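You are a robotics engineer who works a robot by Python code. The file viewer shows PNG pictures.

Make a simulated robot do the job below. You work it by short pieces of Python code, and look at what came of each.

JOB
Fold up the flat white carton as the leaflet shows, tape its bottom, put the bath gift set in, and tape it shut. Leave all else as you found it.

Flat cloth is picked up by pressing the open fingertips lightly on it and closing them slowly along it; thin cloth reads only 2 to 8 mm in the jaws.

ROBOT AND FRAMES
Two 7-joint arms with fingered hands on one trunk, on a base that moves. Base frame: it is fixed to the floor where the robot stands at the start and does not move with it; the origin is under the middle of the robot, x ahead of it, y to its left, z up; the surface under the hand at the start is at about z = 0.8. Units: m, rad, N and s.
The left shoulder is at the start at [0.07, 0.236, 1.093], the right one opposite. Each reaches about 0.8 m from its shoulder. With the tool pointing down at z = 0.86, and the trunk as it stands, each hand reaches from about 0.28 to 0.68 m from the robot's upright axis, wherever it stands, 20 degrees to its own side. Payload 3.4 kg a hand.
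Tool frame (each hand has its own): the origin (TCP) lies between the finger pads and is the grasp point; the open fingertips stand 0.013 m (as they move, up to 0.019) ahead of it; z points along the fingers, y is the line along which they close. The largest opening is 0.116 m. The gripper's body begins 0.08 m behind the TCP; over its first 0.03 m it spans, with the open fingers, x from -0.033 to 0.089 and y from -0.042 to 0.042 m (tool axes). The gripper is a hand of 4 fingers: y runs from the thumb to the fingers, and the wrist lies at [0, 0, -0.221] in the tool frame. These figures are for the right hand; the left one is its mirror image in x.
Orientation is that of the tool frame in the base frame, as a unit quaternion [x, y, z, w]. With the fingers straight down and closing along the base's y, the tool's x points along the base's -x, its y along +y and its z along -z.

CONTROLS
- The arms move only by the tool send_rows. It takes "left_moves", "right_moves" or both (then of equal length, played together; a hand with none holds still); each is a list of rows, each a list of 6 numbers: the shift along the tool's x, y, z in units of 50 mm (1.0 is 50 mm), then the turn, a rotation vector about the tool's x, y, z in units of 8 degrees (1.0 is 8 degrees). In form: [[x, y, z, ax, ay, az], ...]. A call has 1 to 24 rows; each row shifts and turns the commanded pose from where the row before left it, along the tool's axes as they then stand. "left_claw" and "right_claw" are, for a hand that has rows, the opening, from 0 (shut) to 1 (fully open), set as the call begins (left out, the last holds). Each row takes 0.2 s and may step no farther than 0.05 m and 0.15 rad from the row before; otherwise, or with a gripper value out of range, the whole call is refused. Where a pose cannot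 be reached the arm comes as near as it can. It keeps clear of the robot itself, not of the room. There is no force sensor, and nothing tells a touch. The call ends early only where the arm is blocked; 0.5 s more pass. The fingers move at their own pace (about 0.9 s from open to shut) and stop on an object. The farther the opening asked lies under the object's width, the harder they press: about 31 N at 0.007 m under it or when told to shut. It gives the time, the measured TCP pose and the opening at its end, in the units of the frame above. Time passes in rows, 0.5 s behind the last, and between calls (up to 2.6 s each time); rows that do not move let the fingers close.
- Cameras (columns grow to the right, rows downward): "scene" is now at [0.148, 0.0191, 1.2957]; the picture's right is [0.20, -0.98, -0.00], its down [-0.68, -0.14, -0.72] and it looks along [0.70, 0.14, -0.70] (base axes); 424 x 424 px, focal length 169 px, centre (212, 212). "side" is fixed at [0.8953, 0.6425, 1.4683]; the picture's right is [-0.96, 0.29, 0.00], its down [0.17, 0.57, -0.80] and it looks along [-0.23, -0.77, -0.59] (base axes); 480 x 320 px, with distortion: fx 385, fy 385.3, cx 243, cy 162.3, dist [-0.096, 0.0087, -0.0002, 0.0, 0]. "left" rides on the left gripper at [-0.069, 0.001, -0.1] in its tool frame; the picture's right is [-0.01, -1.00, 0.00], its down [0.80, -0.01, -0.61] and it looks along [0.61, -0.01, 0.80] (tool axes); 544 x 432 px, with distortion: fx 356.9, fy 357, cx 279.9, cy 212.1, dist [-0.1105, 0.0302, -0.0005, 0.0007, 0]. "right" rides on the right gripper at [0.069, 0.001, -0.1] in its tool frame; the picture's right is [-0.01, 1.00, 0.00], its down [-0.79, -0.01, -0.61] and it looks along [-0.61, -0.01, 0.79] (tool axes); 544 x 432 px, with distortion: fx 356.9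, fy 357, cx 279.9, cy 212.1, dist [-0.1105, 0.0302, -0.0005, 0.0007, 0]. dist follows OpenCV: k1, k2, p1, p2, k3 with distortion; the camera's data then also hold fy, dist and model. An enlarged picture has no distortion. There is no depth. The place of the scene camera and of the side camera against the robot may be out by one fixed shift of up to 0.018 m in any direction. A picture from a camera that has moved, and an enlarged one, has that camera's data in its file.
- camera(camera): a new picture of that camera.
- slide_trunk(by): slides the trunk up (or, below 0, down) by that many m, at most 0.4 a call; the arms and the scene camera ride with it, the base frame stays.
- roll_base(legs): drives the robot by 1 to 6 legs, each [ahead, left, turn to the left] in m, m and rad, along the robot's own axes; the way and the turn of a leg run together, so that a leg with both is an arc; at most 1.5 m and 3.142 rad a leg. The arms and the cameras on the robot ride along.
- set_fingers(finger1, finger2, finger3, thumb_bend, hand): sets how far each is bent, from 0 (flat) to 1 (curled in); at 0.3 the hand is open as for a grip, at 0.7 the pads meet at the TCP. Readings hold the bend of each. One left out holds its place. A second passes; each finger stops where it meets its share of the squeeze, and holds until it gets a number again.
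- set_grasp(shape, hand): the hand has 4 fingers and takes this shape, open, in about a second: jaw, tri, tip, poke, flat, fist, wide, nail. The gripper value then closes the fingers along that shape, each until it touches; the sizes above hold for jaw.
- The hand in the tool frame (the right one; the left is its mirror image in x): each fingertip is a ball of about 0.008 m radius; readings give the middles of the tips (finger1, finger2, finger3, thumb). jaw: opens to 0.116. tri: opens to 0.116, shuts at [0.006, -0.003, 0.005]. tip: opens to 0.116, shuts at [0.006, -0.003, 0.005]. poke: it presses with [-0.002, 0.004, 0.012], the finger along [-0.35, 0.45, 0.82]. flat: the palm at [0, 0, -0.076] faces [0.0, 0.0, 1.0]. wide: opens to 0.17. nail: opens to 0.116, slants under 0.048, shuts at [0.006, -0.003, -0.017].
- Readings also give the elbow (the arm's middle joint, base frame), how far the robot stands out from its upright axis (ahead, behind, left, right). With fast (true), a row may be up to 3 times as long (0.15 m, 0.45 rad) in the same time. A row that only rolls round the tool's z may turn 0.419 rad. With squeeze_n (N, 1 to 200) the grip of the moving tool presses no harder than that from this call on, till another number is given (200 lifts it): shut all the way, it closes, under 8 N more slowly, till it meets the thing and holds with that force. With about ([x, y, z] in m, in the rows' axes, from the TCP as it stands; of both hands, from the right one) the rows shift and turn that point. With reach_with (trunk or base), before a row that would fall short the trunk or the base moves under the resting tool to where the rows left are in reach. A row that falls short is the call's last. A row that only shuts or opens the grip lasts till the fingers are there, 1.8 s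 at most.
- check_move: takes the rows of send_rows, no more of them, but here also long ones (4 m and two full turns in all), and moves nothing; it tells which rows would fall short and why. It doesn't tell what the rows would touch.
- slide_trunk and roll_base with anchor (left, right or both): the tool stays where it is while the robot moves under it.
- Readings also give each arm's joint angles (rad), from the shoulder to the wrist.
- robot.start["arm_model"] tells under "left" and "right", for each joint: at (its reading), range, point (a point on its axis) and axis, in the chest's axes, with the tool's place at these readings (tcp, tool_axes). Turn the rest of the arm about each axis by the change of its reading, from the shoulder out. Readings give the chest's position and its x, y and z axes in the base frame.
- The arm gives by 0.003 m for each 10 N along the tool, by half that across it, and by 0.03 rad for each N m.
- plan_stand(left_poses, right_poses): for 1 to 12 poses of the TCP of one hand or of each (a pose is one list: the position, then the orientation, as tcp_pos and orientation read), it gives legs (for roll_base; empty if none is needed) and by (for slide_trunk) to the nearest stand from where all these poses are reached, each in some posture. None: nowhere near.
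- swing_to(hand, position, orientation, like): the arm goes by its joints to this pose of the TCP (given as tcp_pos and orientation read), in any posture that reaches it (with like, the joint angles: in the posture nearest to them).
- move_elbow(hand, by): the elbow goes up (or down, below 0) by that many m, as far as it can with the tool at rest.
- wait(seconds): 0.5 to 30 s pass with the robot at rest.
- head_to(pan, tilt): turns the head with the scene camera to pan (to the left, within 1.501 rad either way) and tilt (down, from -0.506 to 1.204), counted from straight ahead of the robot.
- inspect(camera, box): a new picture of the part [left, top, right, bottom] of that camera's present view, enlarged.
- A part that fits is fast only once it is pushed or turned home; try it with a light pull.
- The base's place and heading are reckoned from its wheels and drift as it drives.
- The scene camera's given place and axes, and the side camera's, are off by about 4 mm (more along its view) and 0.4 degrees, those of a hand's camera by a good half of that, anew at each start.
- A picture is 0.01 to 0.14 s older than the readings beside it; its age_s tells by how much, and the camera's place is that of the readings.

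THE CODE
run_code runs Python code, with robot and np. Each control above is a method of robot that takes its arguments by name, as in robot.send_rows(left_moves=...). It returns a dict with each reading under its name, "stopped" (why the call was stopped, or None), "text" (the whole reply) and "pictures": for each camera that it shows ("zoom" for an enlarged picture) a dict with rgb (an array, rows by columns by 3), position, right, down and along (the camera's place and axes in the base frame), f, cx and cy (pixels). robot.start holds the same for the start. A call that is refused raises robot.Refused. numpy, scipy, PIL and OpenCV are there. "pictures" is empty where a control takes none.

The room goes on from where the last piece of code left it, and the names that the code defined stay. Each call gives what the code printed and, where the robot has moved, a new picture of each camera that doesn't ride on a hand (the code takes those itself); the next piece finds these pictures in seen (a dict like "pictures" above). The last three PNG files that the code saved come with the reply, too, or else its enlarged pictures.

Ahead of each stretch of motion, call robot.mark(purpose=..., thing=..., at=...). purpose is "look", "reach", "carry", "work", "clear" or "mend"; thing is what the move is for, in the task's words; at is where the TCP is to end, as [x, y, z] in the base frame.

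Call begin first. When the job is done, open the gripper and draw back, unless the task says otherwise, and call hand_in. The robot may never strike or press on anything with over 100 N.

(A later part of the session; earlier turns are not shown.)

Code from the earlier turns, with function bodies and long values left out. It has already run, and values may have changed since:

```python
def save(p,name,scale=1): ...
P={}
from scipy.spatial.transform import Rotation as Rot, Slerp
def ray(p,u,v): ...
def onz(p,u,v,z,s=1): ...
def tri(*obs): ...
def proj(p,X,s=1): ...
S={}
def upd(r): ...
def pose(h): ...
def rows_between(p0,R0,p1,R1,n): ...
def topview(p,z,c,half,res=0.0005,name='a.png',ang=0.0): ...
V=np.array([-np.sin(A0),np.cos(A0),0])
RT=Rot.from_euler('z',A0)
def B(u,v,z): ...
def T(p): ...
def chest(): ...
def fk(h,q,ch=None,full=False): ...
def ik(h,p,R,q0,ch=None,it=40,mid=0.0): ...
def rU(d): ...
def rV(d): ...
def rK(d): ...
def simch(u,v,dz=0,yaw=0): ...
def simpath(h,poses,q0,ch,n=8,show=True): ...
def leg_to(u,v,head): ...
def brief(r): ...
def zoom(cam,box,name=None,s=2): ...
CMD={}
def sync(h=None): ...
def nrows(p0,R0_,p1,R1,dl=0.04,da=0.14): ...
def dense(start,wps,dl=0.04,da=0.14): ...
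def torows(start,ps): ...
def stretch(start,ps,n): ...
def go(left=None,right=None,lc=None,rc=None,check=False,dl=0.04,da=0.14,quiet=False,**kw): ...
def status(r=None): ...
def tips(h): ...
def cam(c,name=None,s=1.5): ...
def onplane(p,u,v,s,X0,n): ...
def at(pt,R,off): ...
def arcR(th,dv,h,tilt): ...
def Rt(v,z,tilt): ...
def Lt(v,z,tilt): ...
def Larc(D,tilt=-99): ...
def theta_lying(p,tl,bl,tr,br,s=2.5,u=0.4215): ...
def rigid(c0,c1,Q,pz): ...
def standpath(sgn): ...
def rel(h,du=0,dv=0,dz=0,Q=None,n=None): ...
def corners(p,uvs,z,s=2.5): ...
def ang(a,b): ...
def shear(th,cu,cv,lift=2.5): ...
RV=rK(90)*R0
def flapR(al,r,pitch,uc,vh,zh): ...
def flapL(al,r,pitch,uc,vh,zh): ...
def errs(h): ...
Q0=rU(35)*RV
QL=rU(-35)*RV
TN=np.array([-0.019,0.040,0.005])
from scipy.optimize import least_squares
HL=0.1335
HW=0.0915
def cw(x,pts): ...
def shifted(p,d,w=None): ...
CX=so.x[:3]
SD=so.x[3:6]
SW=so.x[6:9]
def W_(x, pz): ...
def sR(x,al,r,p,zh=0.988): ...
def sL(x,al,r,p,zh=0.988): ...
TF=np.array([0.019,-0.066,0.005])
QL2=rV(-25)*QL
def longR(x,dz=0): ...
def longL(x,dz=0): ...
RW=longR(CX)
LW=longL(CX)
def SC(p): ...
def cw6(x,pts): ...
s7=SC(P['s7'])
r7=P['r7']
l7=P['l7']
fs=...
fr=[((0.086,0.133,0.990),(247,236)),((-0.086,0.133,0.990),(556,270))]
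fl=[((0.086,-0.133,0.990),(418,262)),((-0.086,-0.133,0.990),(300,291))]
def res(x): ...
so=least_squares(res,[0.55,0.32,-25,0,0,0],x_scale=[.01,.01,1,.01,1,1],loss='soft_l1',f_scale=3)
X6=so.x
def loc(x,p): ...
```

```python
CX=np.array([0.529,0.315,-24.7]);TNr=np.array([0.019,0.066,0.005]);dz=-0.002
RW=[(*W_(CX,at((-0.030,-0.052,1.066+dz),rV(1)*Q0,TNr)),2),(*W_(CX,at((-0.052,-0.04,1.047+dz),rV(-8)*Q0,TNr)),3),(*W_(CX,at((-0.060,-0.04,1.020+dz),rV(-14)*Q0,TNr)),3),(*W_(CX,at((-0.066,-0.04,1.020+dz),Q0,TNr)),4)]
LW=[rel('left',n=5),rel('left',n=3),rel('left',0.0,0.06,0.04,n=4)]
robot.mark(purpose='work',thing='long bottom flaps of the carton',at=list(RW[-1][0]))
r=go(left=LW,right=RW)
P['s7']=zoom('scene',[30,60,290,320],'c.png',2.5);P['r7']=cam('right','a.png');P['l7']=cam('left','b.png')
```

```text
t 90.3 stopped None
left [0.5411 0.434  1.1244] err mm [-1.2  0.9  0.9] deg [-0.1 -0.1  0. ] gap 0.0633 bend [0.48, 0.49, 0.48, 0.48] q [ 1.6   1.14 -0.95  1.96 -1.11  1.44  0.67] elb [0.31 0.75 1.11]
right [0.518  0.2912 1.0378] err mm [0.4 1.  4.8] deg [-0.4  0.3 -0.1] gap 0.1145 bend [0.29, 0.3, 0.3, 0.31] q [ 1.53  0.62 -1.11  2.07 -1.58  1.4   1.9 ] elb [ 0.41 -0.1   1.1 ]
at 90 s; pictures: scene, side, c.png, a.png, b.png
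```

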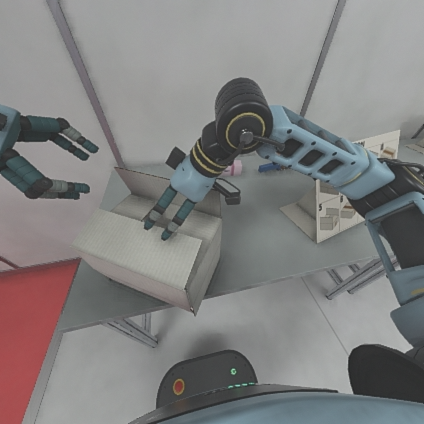

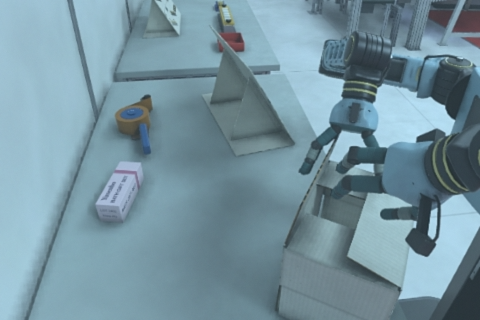

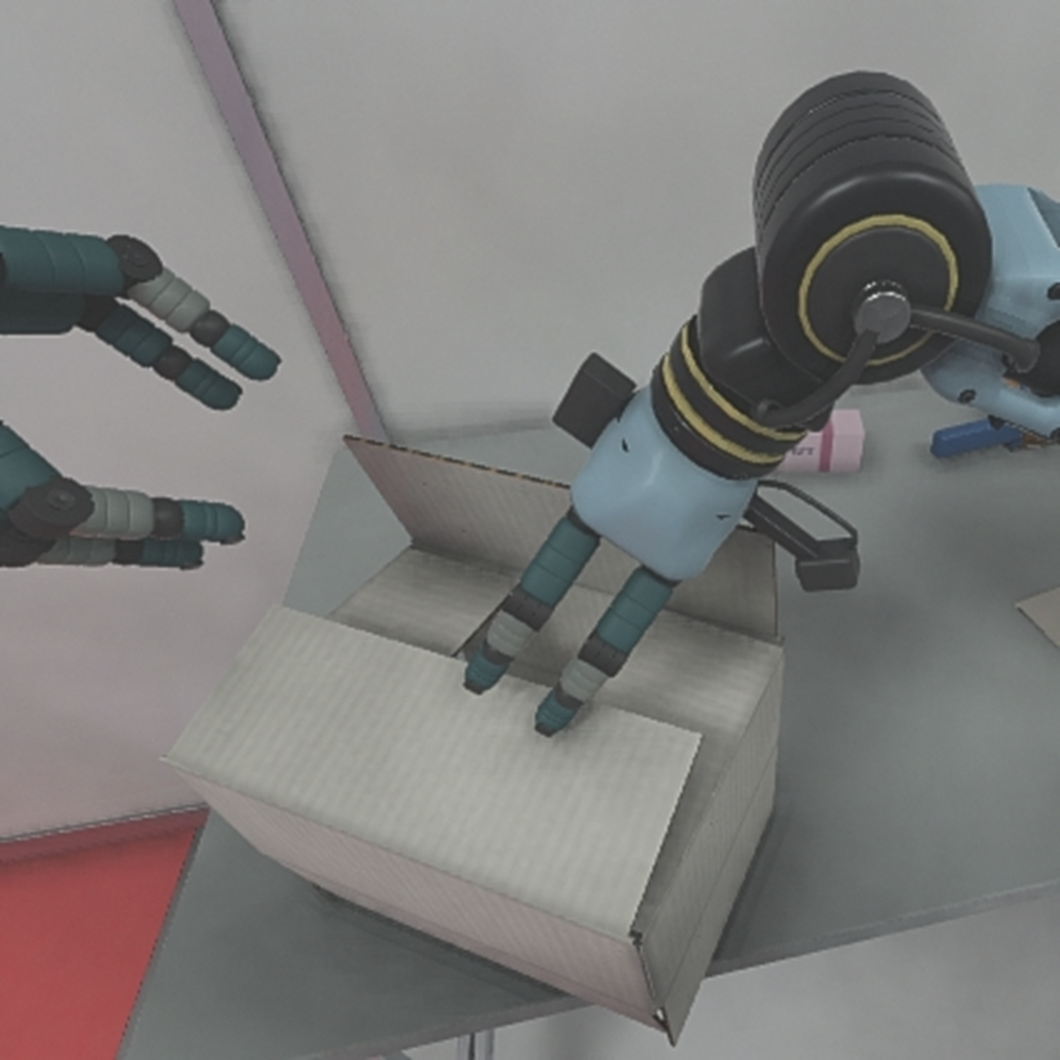

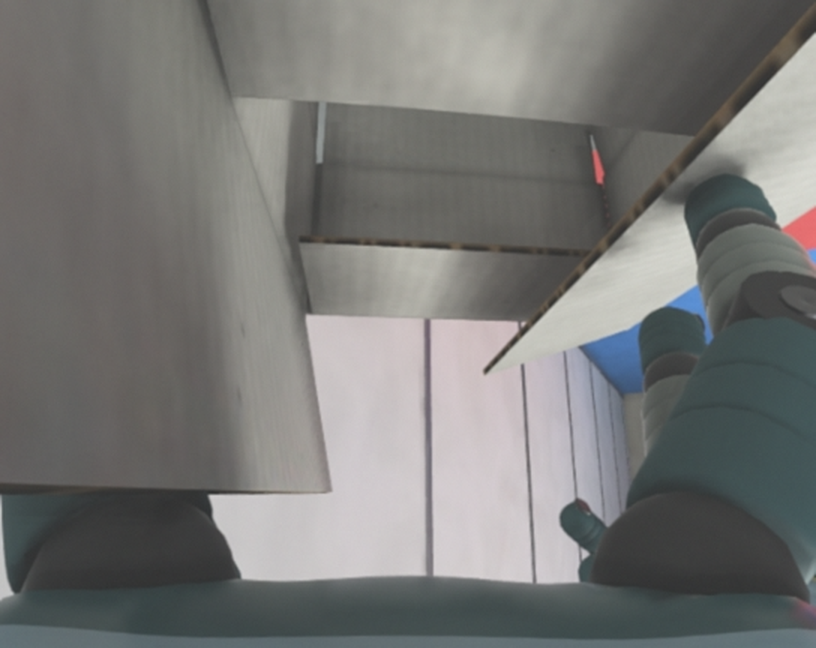

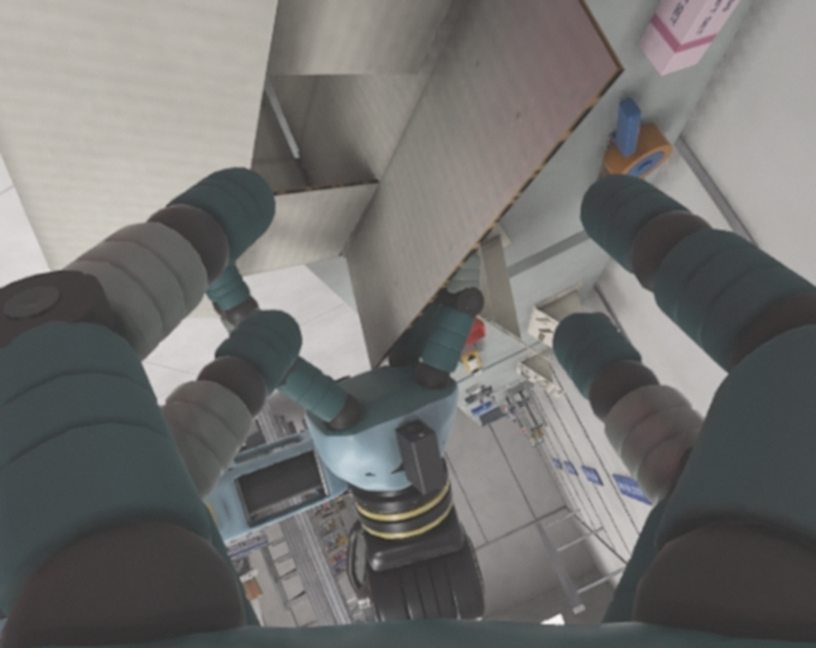

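```python
def fit6(obs,x0,level=False):
    def res(x):
        o=np.ravel([(proj(p,cw6(x,a),s)[0]-b) for p,s,f in obs for a,b in f])
        return np.r_[o,x[4:6]*(100 if level else 0.1)]
    so=least_squares(res,x0,x_scale=[.01,.01,1,.01,1,1],loss='soft_l1',f_scale=3);print(so.x,np.round(so.fun[:-2],1));return so.x
s7=SC(P['s7']);r7=P['r7'];l7=P['l7']
fs=[((-HW,0.131,0.993),(162,758)),((-HW,-0.131,0.993),(636,940)),((0.089,-0.131,0.993),(782,640)),((0.089,0.129,0.993),(413,545)),((-0.085,-0.133,0.804),(674,1045))]
fr=[((0.086,0.133,0.990),(308,315))]
fl=[((0.086,-0.133,0.990),(346,257))]
X6=fit6([(s7,2.5,fs),(r7,1.5,fr),(l7,1.5,fl)],[0.5,0.32,-30,0,0,0])
for h in('left','right'): print(h,np.array([loc(X6,B(*t)) for t in tips(h)]))
print('near flap corner',loc(X6,tri((s7,278,605,2.5),(r7,485,373,1.5))[0]),'far flap corner',loc(X6,tri((s7,345,437,2.5),(r7,331,491,1.5))[0]),loc(X6,tri((s7,345,437,2.5),(l7,623,69,1.5))[0]))
print('left short tip',loc(X6,onplane(r7,300,239,1.5,cw6(X6,(0,0.044,0.99))[0],rK(X6[2]).apply(V))))
print('right short tip',loc(X6,onplane(l7,376,183,1.5,cw6(X6,(0,-0.044,0.99))[0],rK(X6[2]).apply(V))))
print([T(c) for c in cw6(X6,[(-HW,-HL,.8),(HW,-HL,.8),(-HW,HL,.8),(HW,HL,.8)])])
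zoom('side',[260,100,440,260],'b.png',2.5);zoom('left',[220,120,360,280],'a.png',2);
```

```text
[  0.4996   0.3431 -31.1168  -0.0026  -0.4143   0.1978] [ 4.2 -2.5  0.6 -0.2 -9.   0.1 -5.3 -0.9  3.3  2.1  0.1  0.9 -7.7 -0.5]
left [[-0.0442  0.0981  1.0968]
 [-0.0399  0.0655  1.1163]
 [ 0.0257  0.094   1.1514]
 [ 0.0221  0.1259  1.1328]]
right [[-0.0234 -0.0559  1.0257]
 [-0.0249 -0.0248  1.0467]
 [ 0.1061 -0.0107  1.0485]
 [ 0.1091 -0.0415  1.0265]]
near flap corner [-0.0084  0.1244  1.0229] far flap corner [0.0703 0.1195 1.0837] [0.0751 0.1237 1.083 ]
left short tip [0.081  0.044  0.9869]
right short tip [ 0.0871 -0.044   0.9932]
[array([0.3514, 0.2754, 0.7987]), array([0.5081, 0.1809, 0.7981]), array([0.4894, 0.504 , 0.7968]), array([0.646 , 0.4095, 0.7962])]
at 90 s; pictures: b.png, a.png
```

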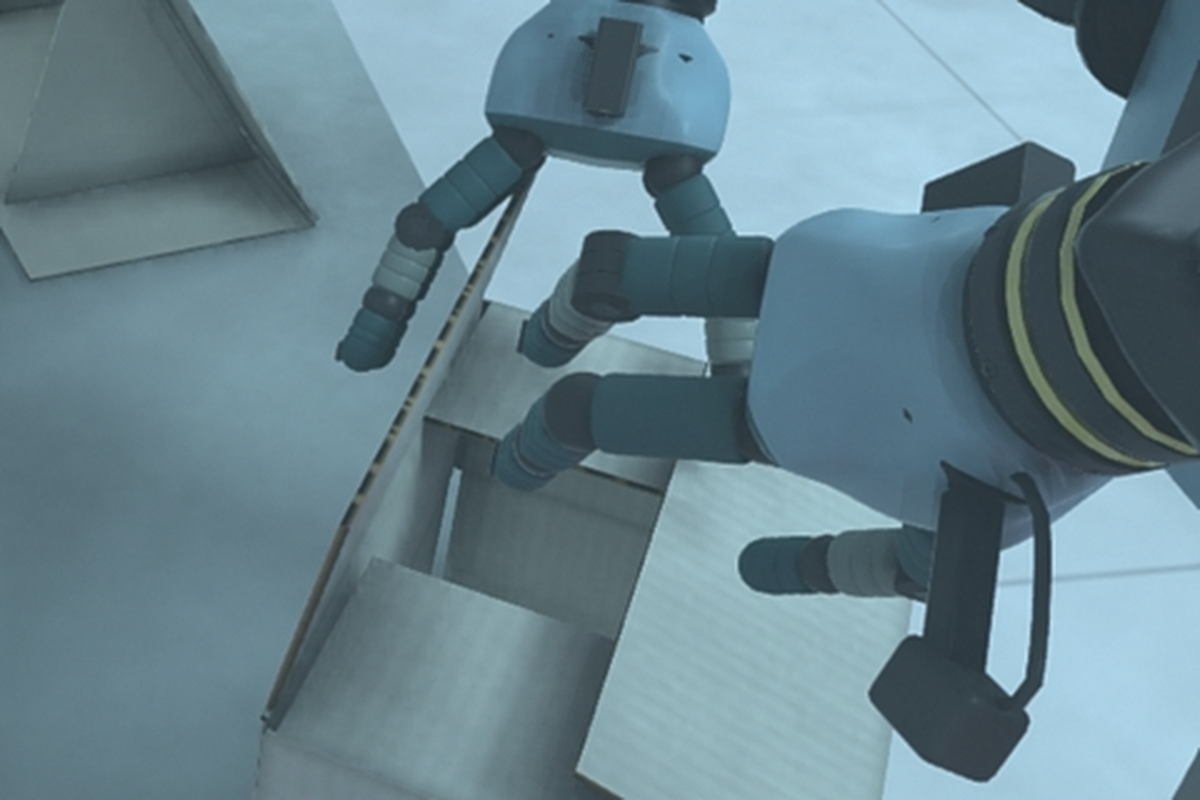

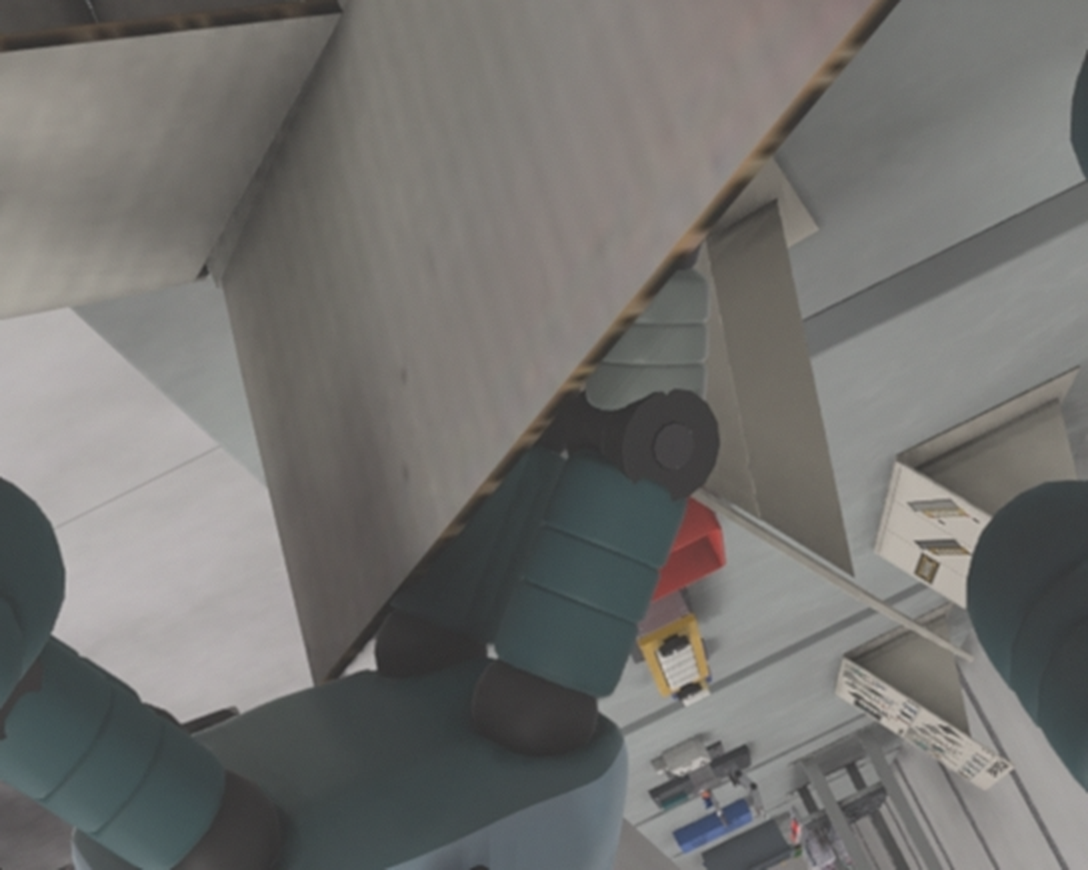

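```python
CX=np.array([0.4996,0.3431,-31.1]);Q1=rU(22)*RV
p0=at((-0.0234,-0.0559,1.0225),rV(-13)*Q1,TNr)
robot.mark(purpose='mend',thing='long bottom flaps of the carton',at=list(W_(CX,p0)[0]))
go(right=[(*W_(CX,p0),4)],check=True)
r=go(right=[(*W_(CX,p0),4)])
r=upd(robot.set_fingers(hand='right',finger3=0.68,thumb_bend=0.68));status(r)
print(np.array([loc(X6,B(*t)) for t in tips('right')]),S['right_fingertips'])
P['s7']=zoom('scene',[30,60,290,320],'c.png',2.5);P['r7']=cam('right','a.png');P['l7']=cam('left','b.png')
```

```text
4 rows: every row is in reach
right fingertips at the last pose, as now bent (base frame): [[0.501, 0.214, 1.023], [0.525, 0.241, 1.036], [0.619, 0.154, 1.067], [0.598, 0.126, 1.053]]
t 91.8 stopped None
left [0.541  0.4342 1.1243] err mm [-1.2  1.1  0.8] deg [-0.1 -0.1  0.1] gap 0.0633 bend [0.48, 0.49, 0.48, 0.48] q [ 1.6   1.13 -0.95  1.96 -1.11  1.44  0.67] elb [0.31 0.75 1.11]
right [0.512  0.2888 1.0503] err mm [ 0.4 -0.1  1.5] deg [ 0.   0.3 -0.2] gap 0.1158 bend [0.3, 0.3, 0.3, 0.27] q [ 1.75  0.41 -1.22  2.   -1.63  1.68  2.08] elb [ 0.43 -0.05  1.15]
t 93.3 stopped None
left [0.5411 0.4344 1.1243] err mm [-1.2  1.3  0.8] deg [-0.1 -0.2  0.1] gap 0.0633 bend [0.48, 0.49, 0.48, 0.48] q [ 1.6   1.13 -0.95  1.96 -1.11  1.44  0.67] elb [0.31 0.75 1.12]
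right [0.5122 0.2904 1.0488] err mm [0.6 1.4 0. ] deg [-0.4 -0.1 -0.2] gap 0.0587 bend [0.32, 0.3, 0.68, 0.68] q [ 1.75  0.41 -1.22  2.   -1.64  1.68  2.09] elb [ 0.43 -0.05  1.15]
[[-0.0216 -0.054   1.0237]
 [-0.0265 -0.02    1.0383]
 [ 0.0476 -0.0194  1.056 ]
 [ 0.0493 -0.054   1.0425]] [[0.0185, 0.0639, 0.0064], [-0.0187, 0.0654, 0.005], [-0.0195, -0.0108, 0.0054], [0.0177, -0.0094, 0.0049]]
at 93 s; pictures: scene, side, c.png, a.png, b.png
```

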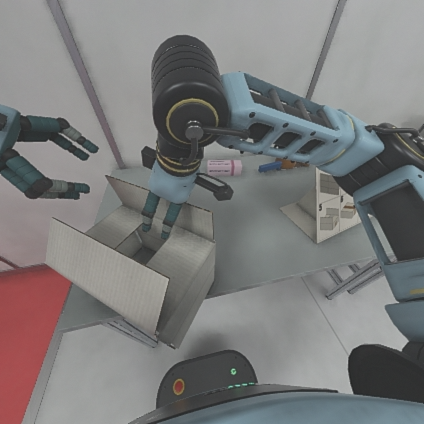

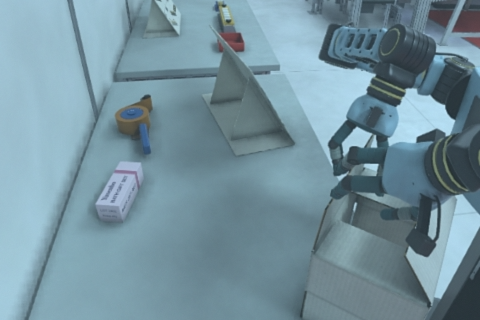

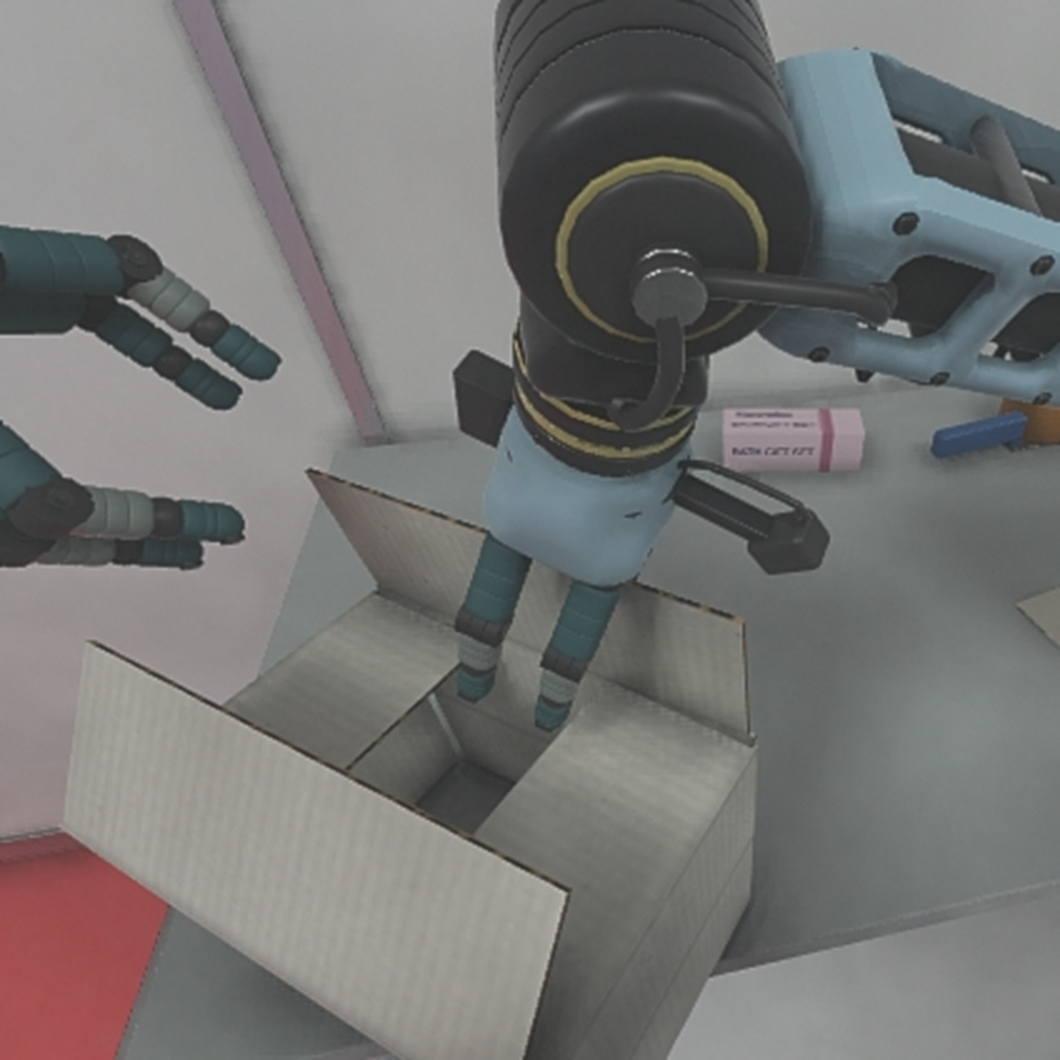

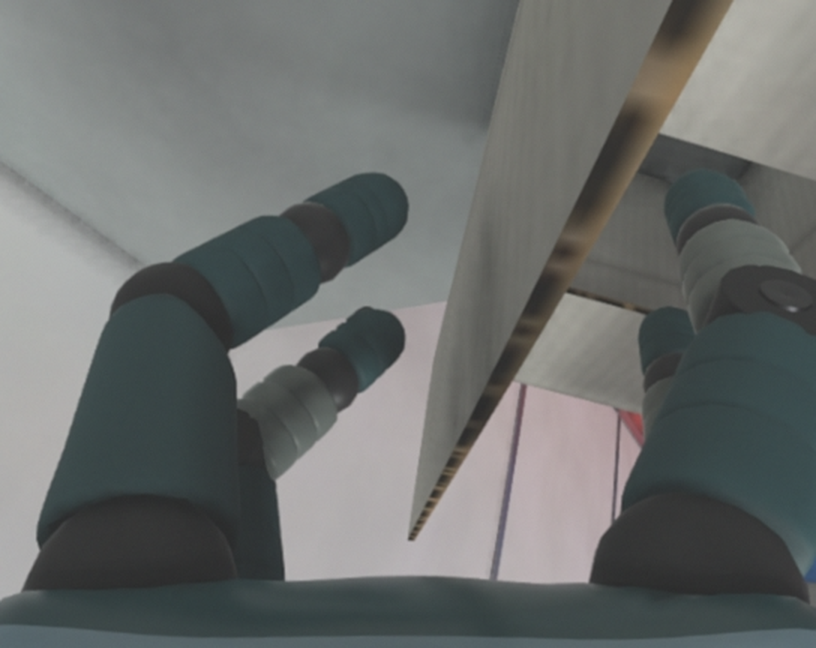

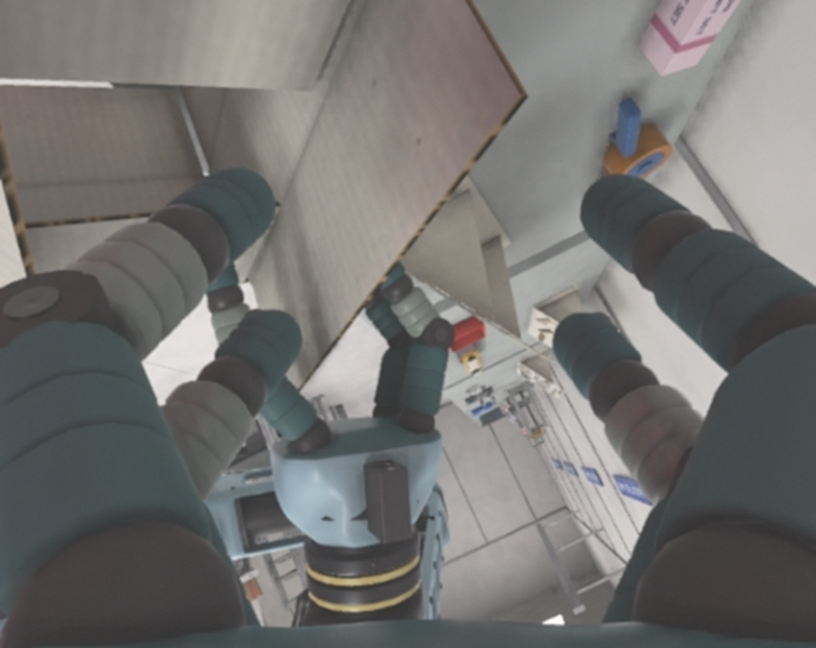

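```python
P['s8']=zoom('scene',[30,160,250,380],'c.png',2.5);P['d8']=zoom('side',[280,130,460,320],'b.png',2.5)
s7=SC(P['s7']);r7=P['r7'];l7=P['l7']
fs=[((-HW,0.131,0.993),(63,828)),((0.089,-0.131,0.993),(755,740)),((0.089,0.129,0.993),(377,590)),((0.088,-0.133,0.889),(751,835))]
fl=[((0.086,-0.133,0.990),(247,277))]
X6=fit6([(s7,2.5,fs),(l7,1.5,fl)],[0.45,0.35,-35,0,0,0])
```

```text
[  0.4486   0.3692 -35.3309  -0.0016   1.4495   1.4014] [ 1.9  0.1  0.9 -0.5 -3.5 -0.8 -1.9  4.2  1.3  1. ]
at 93 s; pictures: c.png, b.png
```

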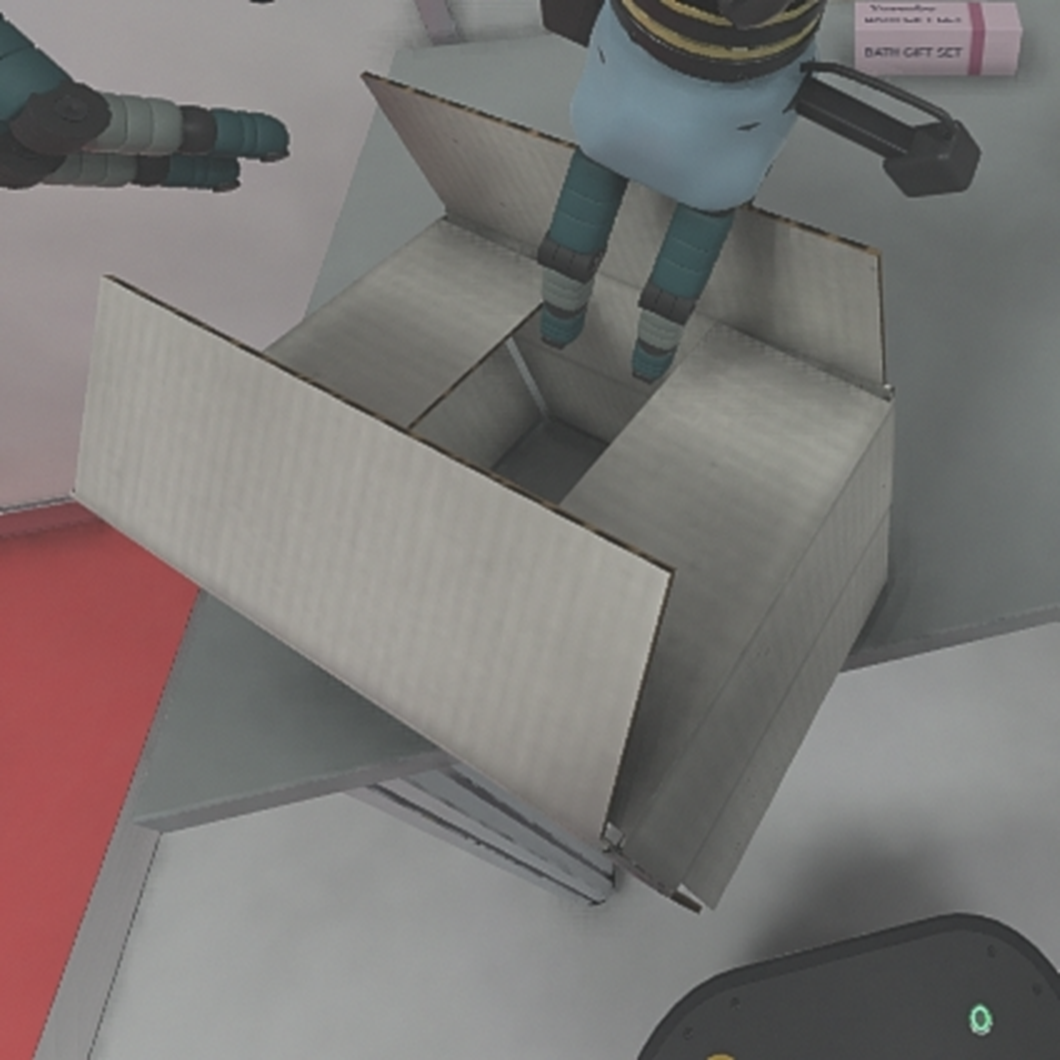

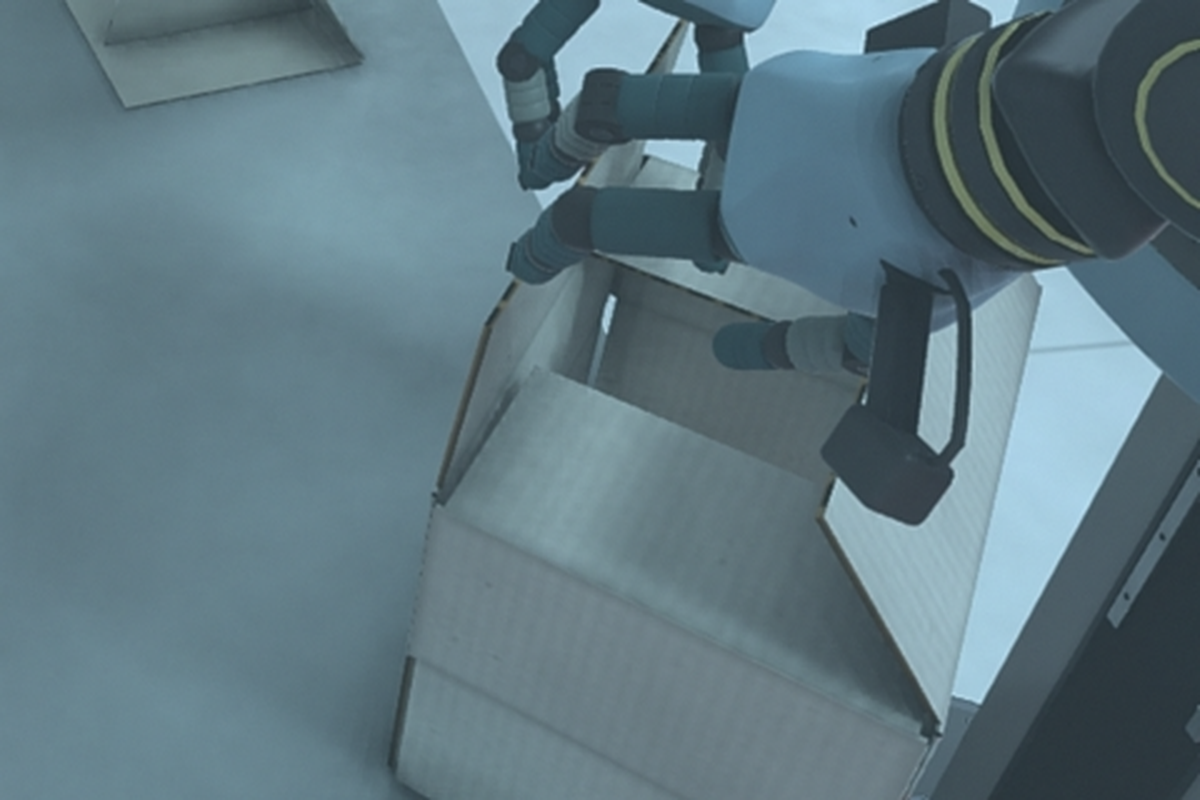

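```python
s8=SC(P['s8'])
fs8=[((-HW,0.131,0.993),(73,495)),((-HW,-0.131,0.993),(606,842)),((0.089,-0.131,0.993),(892,392)),((0.089,0.129,0.993),(444,215)),((0.088,-0.133,0.889),(888,510)),((-0.085,-0.133,0.804),(712,909))]
X6=fit6([(s8,2.5,fs8),(l7,1.5,fl)],X6)
cL=tri((s8,365,73,2.5),(r7,411,539,1.5))[0];cL2=tri((s8,365,73,2.5),(l7,526,96,1.5))[0]
print('far flap left top',loc(X6,cL),loc(X6,cL2))
p,R=pose('right')
for a in [(0.089,-0.127,0.993),(0.089,0.127,0.993),loc(X6,cL),loc(X6,cL)-[0,0.254,0]]: print(R.inv().apply(cw6(X6,a)[0]-p))
print('tips',np.array([loc(X6,B(*t)) for t in tips('right')]))
def moved(x0,x1,pz):
    Q=rK(x1[2]-x0[2]);return (B(x1[0],x1[1],0)+Q.apply(pz[0]-B(x0[0],x0[1],0)),Q*pz[1])
RW=[moved(X6,(0.52,0.34,-42),CMD['right']),moved(X6,(0.57,0.30,-65),CMD['right']),moved(X6,(0.585,0.27,-88),CMD['right'])]
go(right=RW,check=True)
simpath('right',RW,S['right_joint angles'],chest());
```

```text
[  0.4524   0.3754 -37.0131  -0.0036  -0.3726   0.6149] [  4.7  -6.    3.2   1.3 -16.2  -1.   -4.7  -0.4 -10.7   0.2   1.5   2.   -2.5   1.9]
far flap left top [0.0819 0.1195 1.0862] [0.0836 0.1216 1.0859]
[0.1066 0.0322 0.0152]
[-0.1254  0.0075  0.1157]
[-0.1538 -0.0074  0.0276]
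[ 0.0781  0.0173 -0.0729]
tips [[ 0.0406 -0.0532  1.0253]
 [ 0.0321 -0.0199  1.0398]
 [ 0.1056 -0.0116  1.0581]
 [ 0.111  -0.0459  1.0447]]
8 rows: every row is in reach
right fingertips at the last pose, as now bent (base frame): [[0.567, 0.118, 1.022], [0.602, 0.121, 1.036], [0.597, 0.046, 1.053], [0.562, 0.046, 1.04]]
right [0.5715 0.2488 1.0488] q [ 1.73  0.51 -1.25  1.88 -1.68  1.65  1.95] err 0.000 elbow [ 0.42 -0.07  1.14]
right [0.5818 0.1959 1.0488] q [ 1.81  0.58 -1.34  1.9  -1.69  1.73  2.28] err 0.000 elbow [ 0.41 -0.09  1.16]
right [0.5552 0.1696 1.0488] q [ 2.01  0.59 -1.53  1.96 -1.56  1.77  2.72] err 0.000 elbow [ 0.39 -0.09  1.2 ]
at 93 s; pictures: scene, side
```

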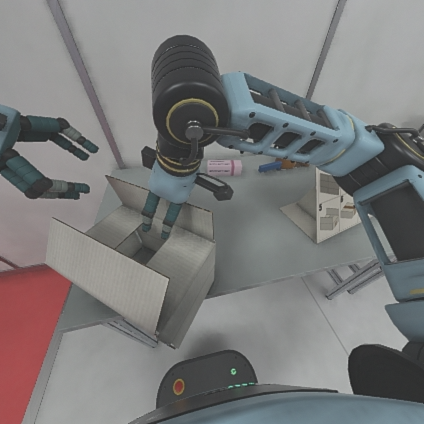

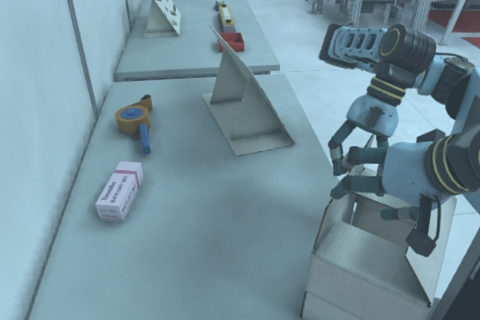

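```python
robot.mark(purpose='mend',thing='flat white carton',at=list(RW[-1][0]))
r=go(right=[rel('right',n=4)],left=[(B(0.52,0.52,1.14),rU(-45)*RV,4)],rc=0.0)
P['r7']=cam('right','a.png');P['s8']=zoom('scene',[30,160,250,380],'c.png',2.5)
```

```text
t 94.8 stopped None
left [0.5213 0.5204 1.1397] err mm [ 1.3  0.4 -0.3] deg [-0.1 -0.  -0.1] gap 0.0633 bend [0.48, 0.48, 0.48, 0.48] q [ 1.6   1.22 -0.95  1.66 -0.8   1.74  0.75] elb [0.29 0.76 1.11]
right [0.5123 0.2902 1.0488] err mm [0.7 1.2 0. ] deg [-0.4 -0.1 -0.2] gap 0.0223 bend [0.42, 0.43, 0.72, 0.7] q [ 1.75  0.41 -1.23  2.   -1.64  1.68  2.09] elb [ 0.43 -0.04  1.15]
at 95 s; pictures: scene, side, a.png, c.png
```

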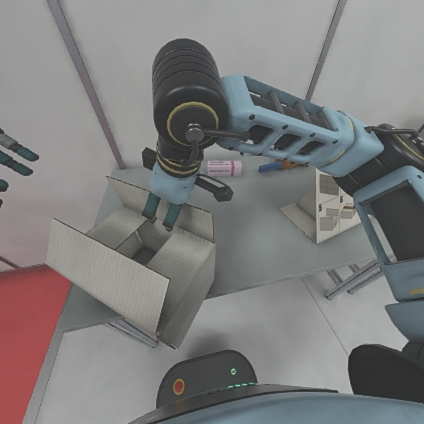

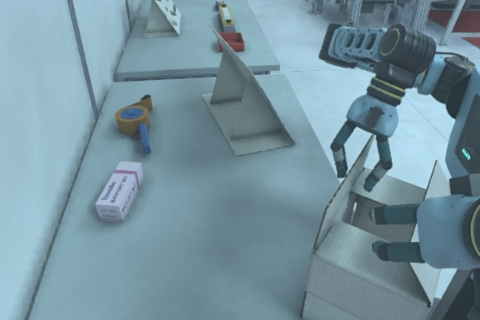

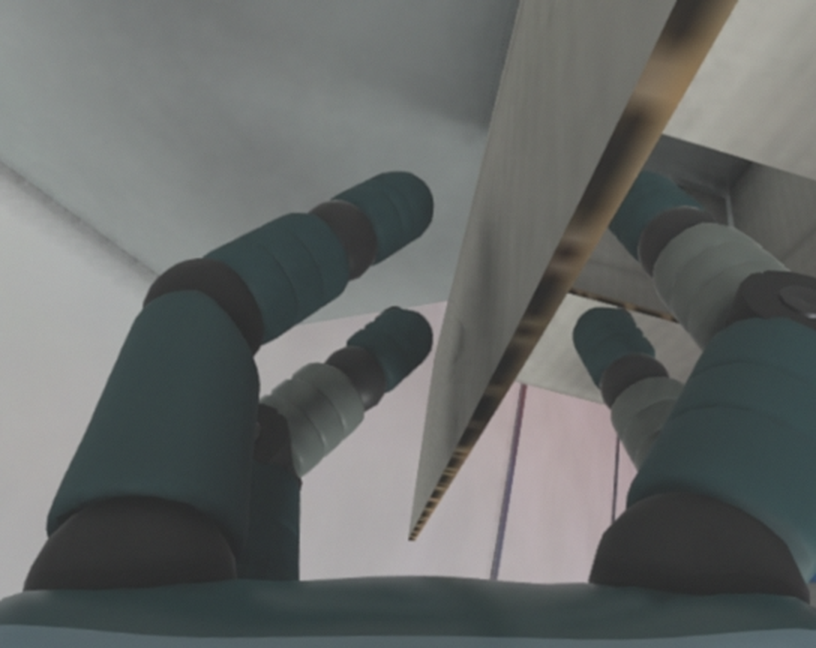

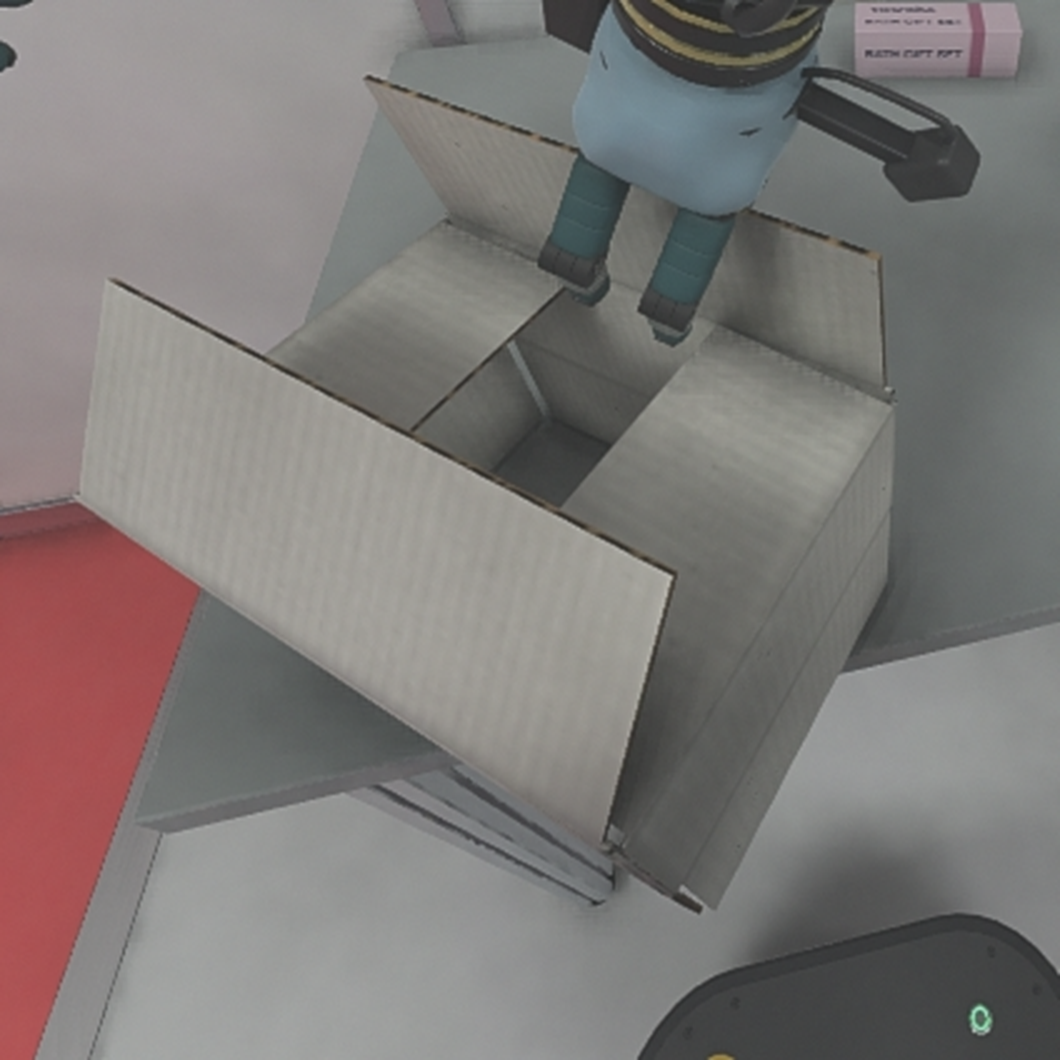

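```python
r=go(right=[rel('right',n=1)],rc=0.0)
print(S['right_fingertips'])
P['r7']=cam('right','a.png');P['s8']=zoom('scene',[30,160,250,380],'c.png',2.5)
```

```text
t 97.6 stopped None
left [0.5204 0.5219 1.1393] err mm [ 0.4  1.9 -0.7] deg [-0.  -0.1 -0.1] gap 0.0633 bend [0.48, 0.48, 0.48, 0.48] q [ 1.6   1.22 -0.95  1.66 -0.8   1.74  0.75] elb [0.29 0.76 1.11]
right [0.5123 0.2907 1.0487] err mm [ 0.6  1.7 -0.1] deg [-0.2 -0.1  0. ] gap 0.0024 bend [0.65, 0.67, 0.74, 0.73] q [ 1.75  0.41 -1.23  2.   -1.64  1.67  2.09] elb [ 0.43 -0.04  1.15]
[[0.0195, 0.0163, 0.0028], [-0.0189, 0.0136, 0.0025], [-0.0185, -0.0002, 0.0027], [0.0177, 0.0016, 0.0008]]
at 98 s; pictures: scene, side, a.png, c.png
```

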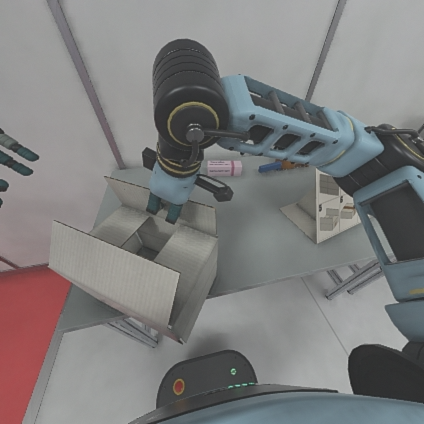

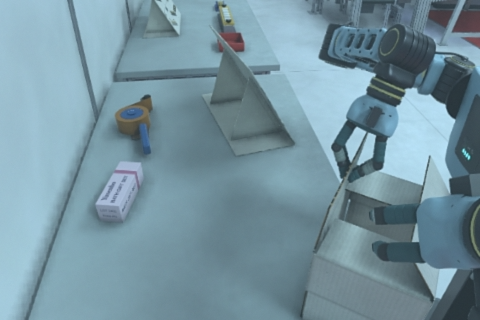

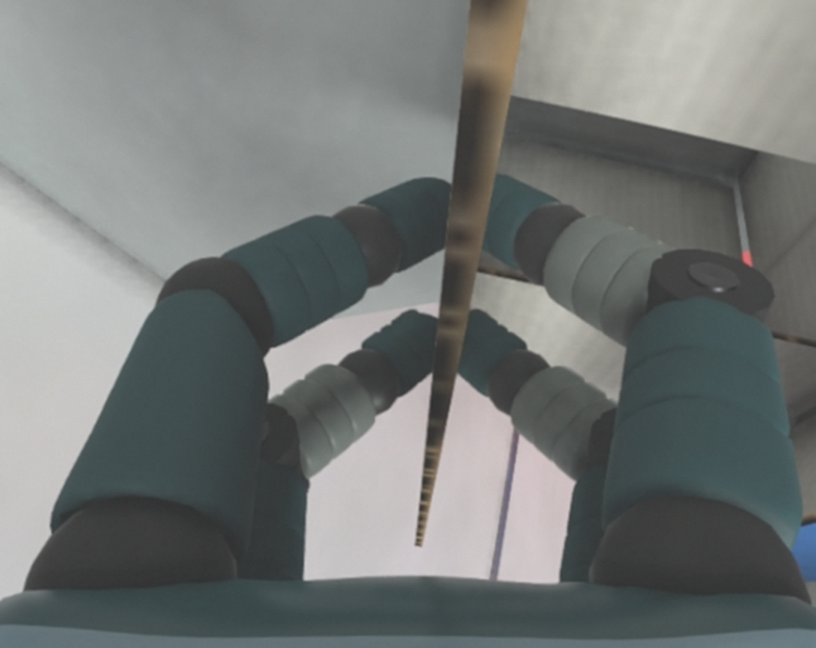

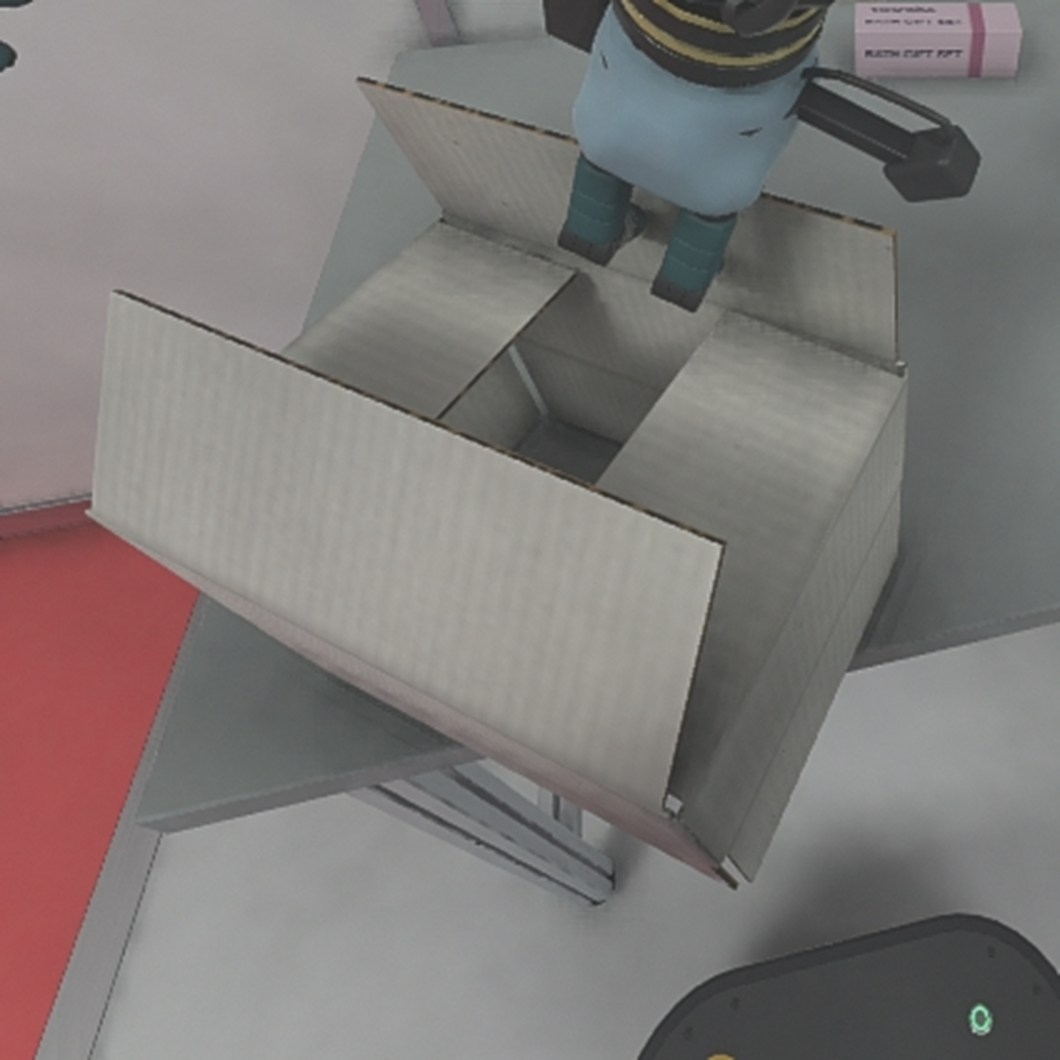

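```python
X0=np.array([0.462,0.368,-33.0])
RW=[(*moved(X0,(0.475,0.362,-34),CMD['right']),2),(*moved(X0,(0.53,0.335,-44),CMD['right']),4),(*moved(X0,(0.572,0.30,-66),CMD['right']),5),(*moved(X0,(0.585,0.272,-86),CMD['right']),4),(*moved(X0,(0.585,0.27,-89),CMD['right']),2)]
robot.mark(purpose='mend',thing='flat white carton',at=list(RW[-1][0]))
r=go(right=RW)
P['r7']=cam('right','a.png');P['s8']=zoom('scene',[60,110,280,330],'c.png',2.5);P['l7']=cam('left','b.png')
```

```text
t 101.6 stopped None
left [0.5202 0.5218 1.1393] err mm [ 0.2  1.8 -0.7] deg [-0.  -0.1 -0.1] gap 0.0633 bend [0.48, 0.48, 0.48, 0.48] q [ 1.6   1.22 -0.95  1.66 -0.8   1.74  0.75] elb [0.29 0.76 1.11]
right [0.5491 0.1866 1.0488] err mm [1.9 2.  0. ] deg [ 0.   0.1 -0.3] gap 0.0024 bend [0.66, 0.67, 0.74, 0.73] q [ 2.08  0.51 -1.59  1.93 -1.5   1.76  2.86] elb [ 0.39 -0.07  1.22]
at 102 s; pictures: scene, side, a.png, c.png, b.png
```

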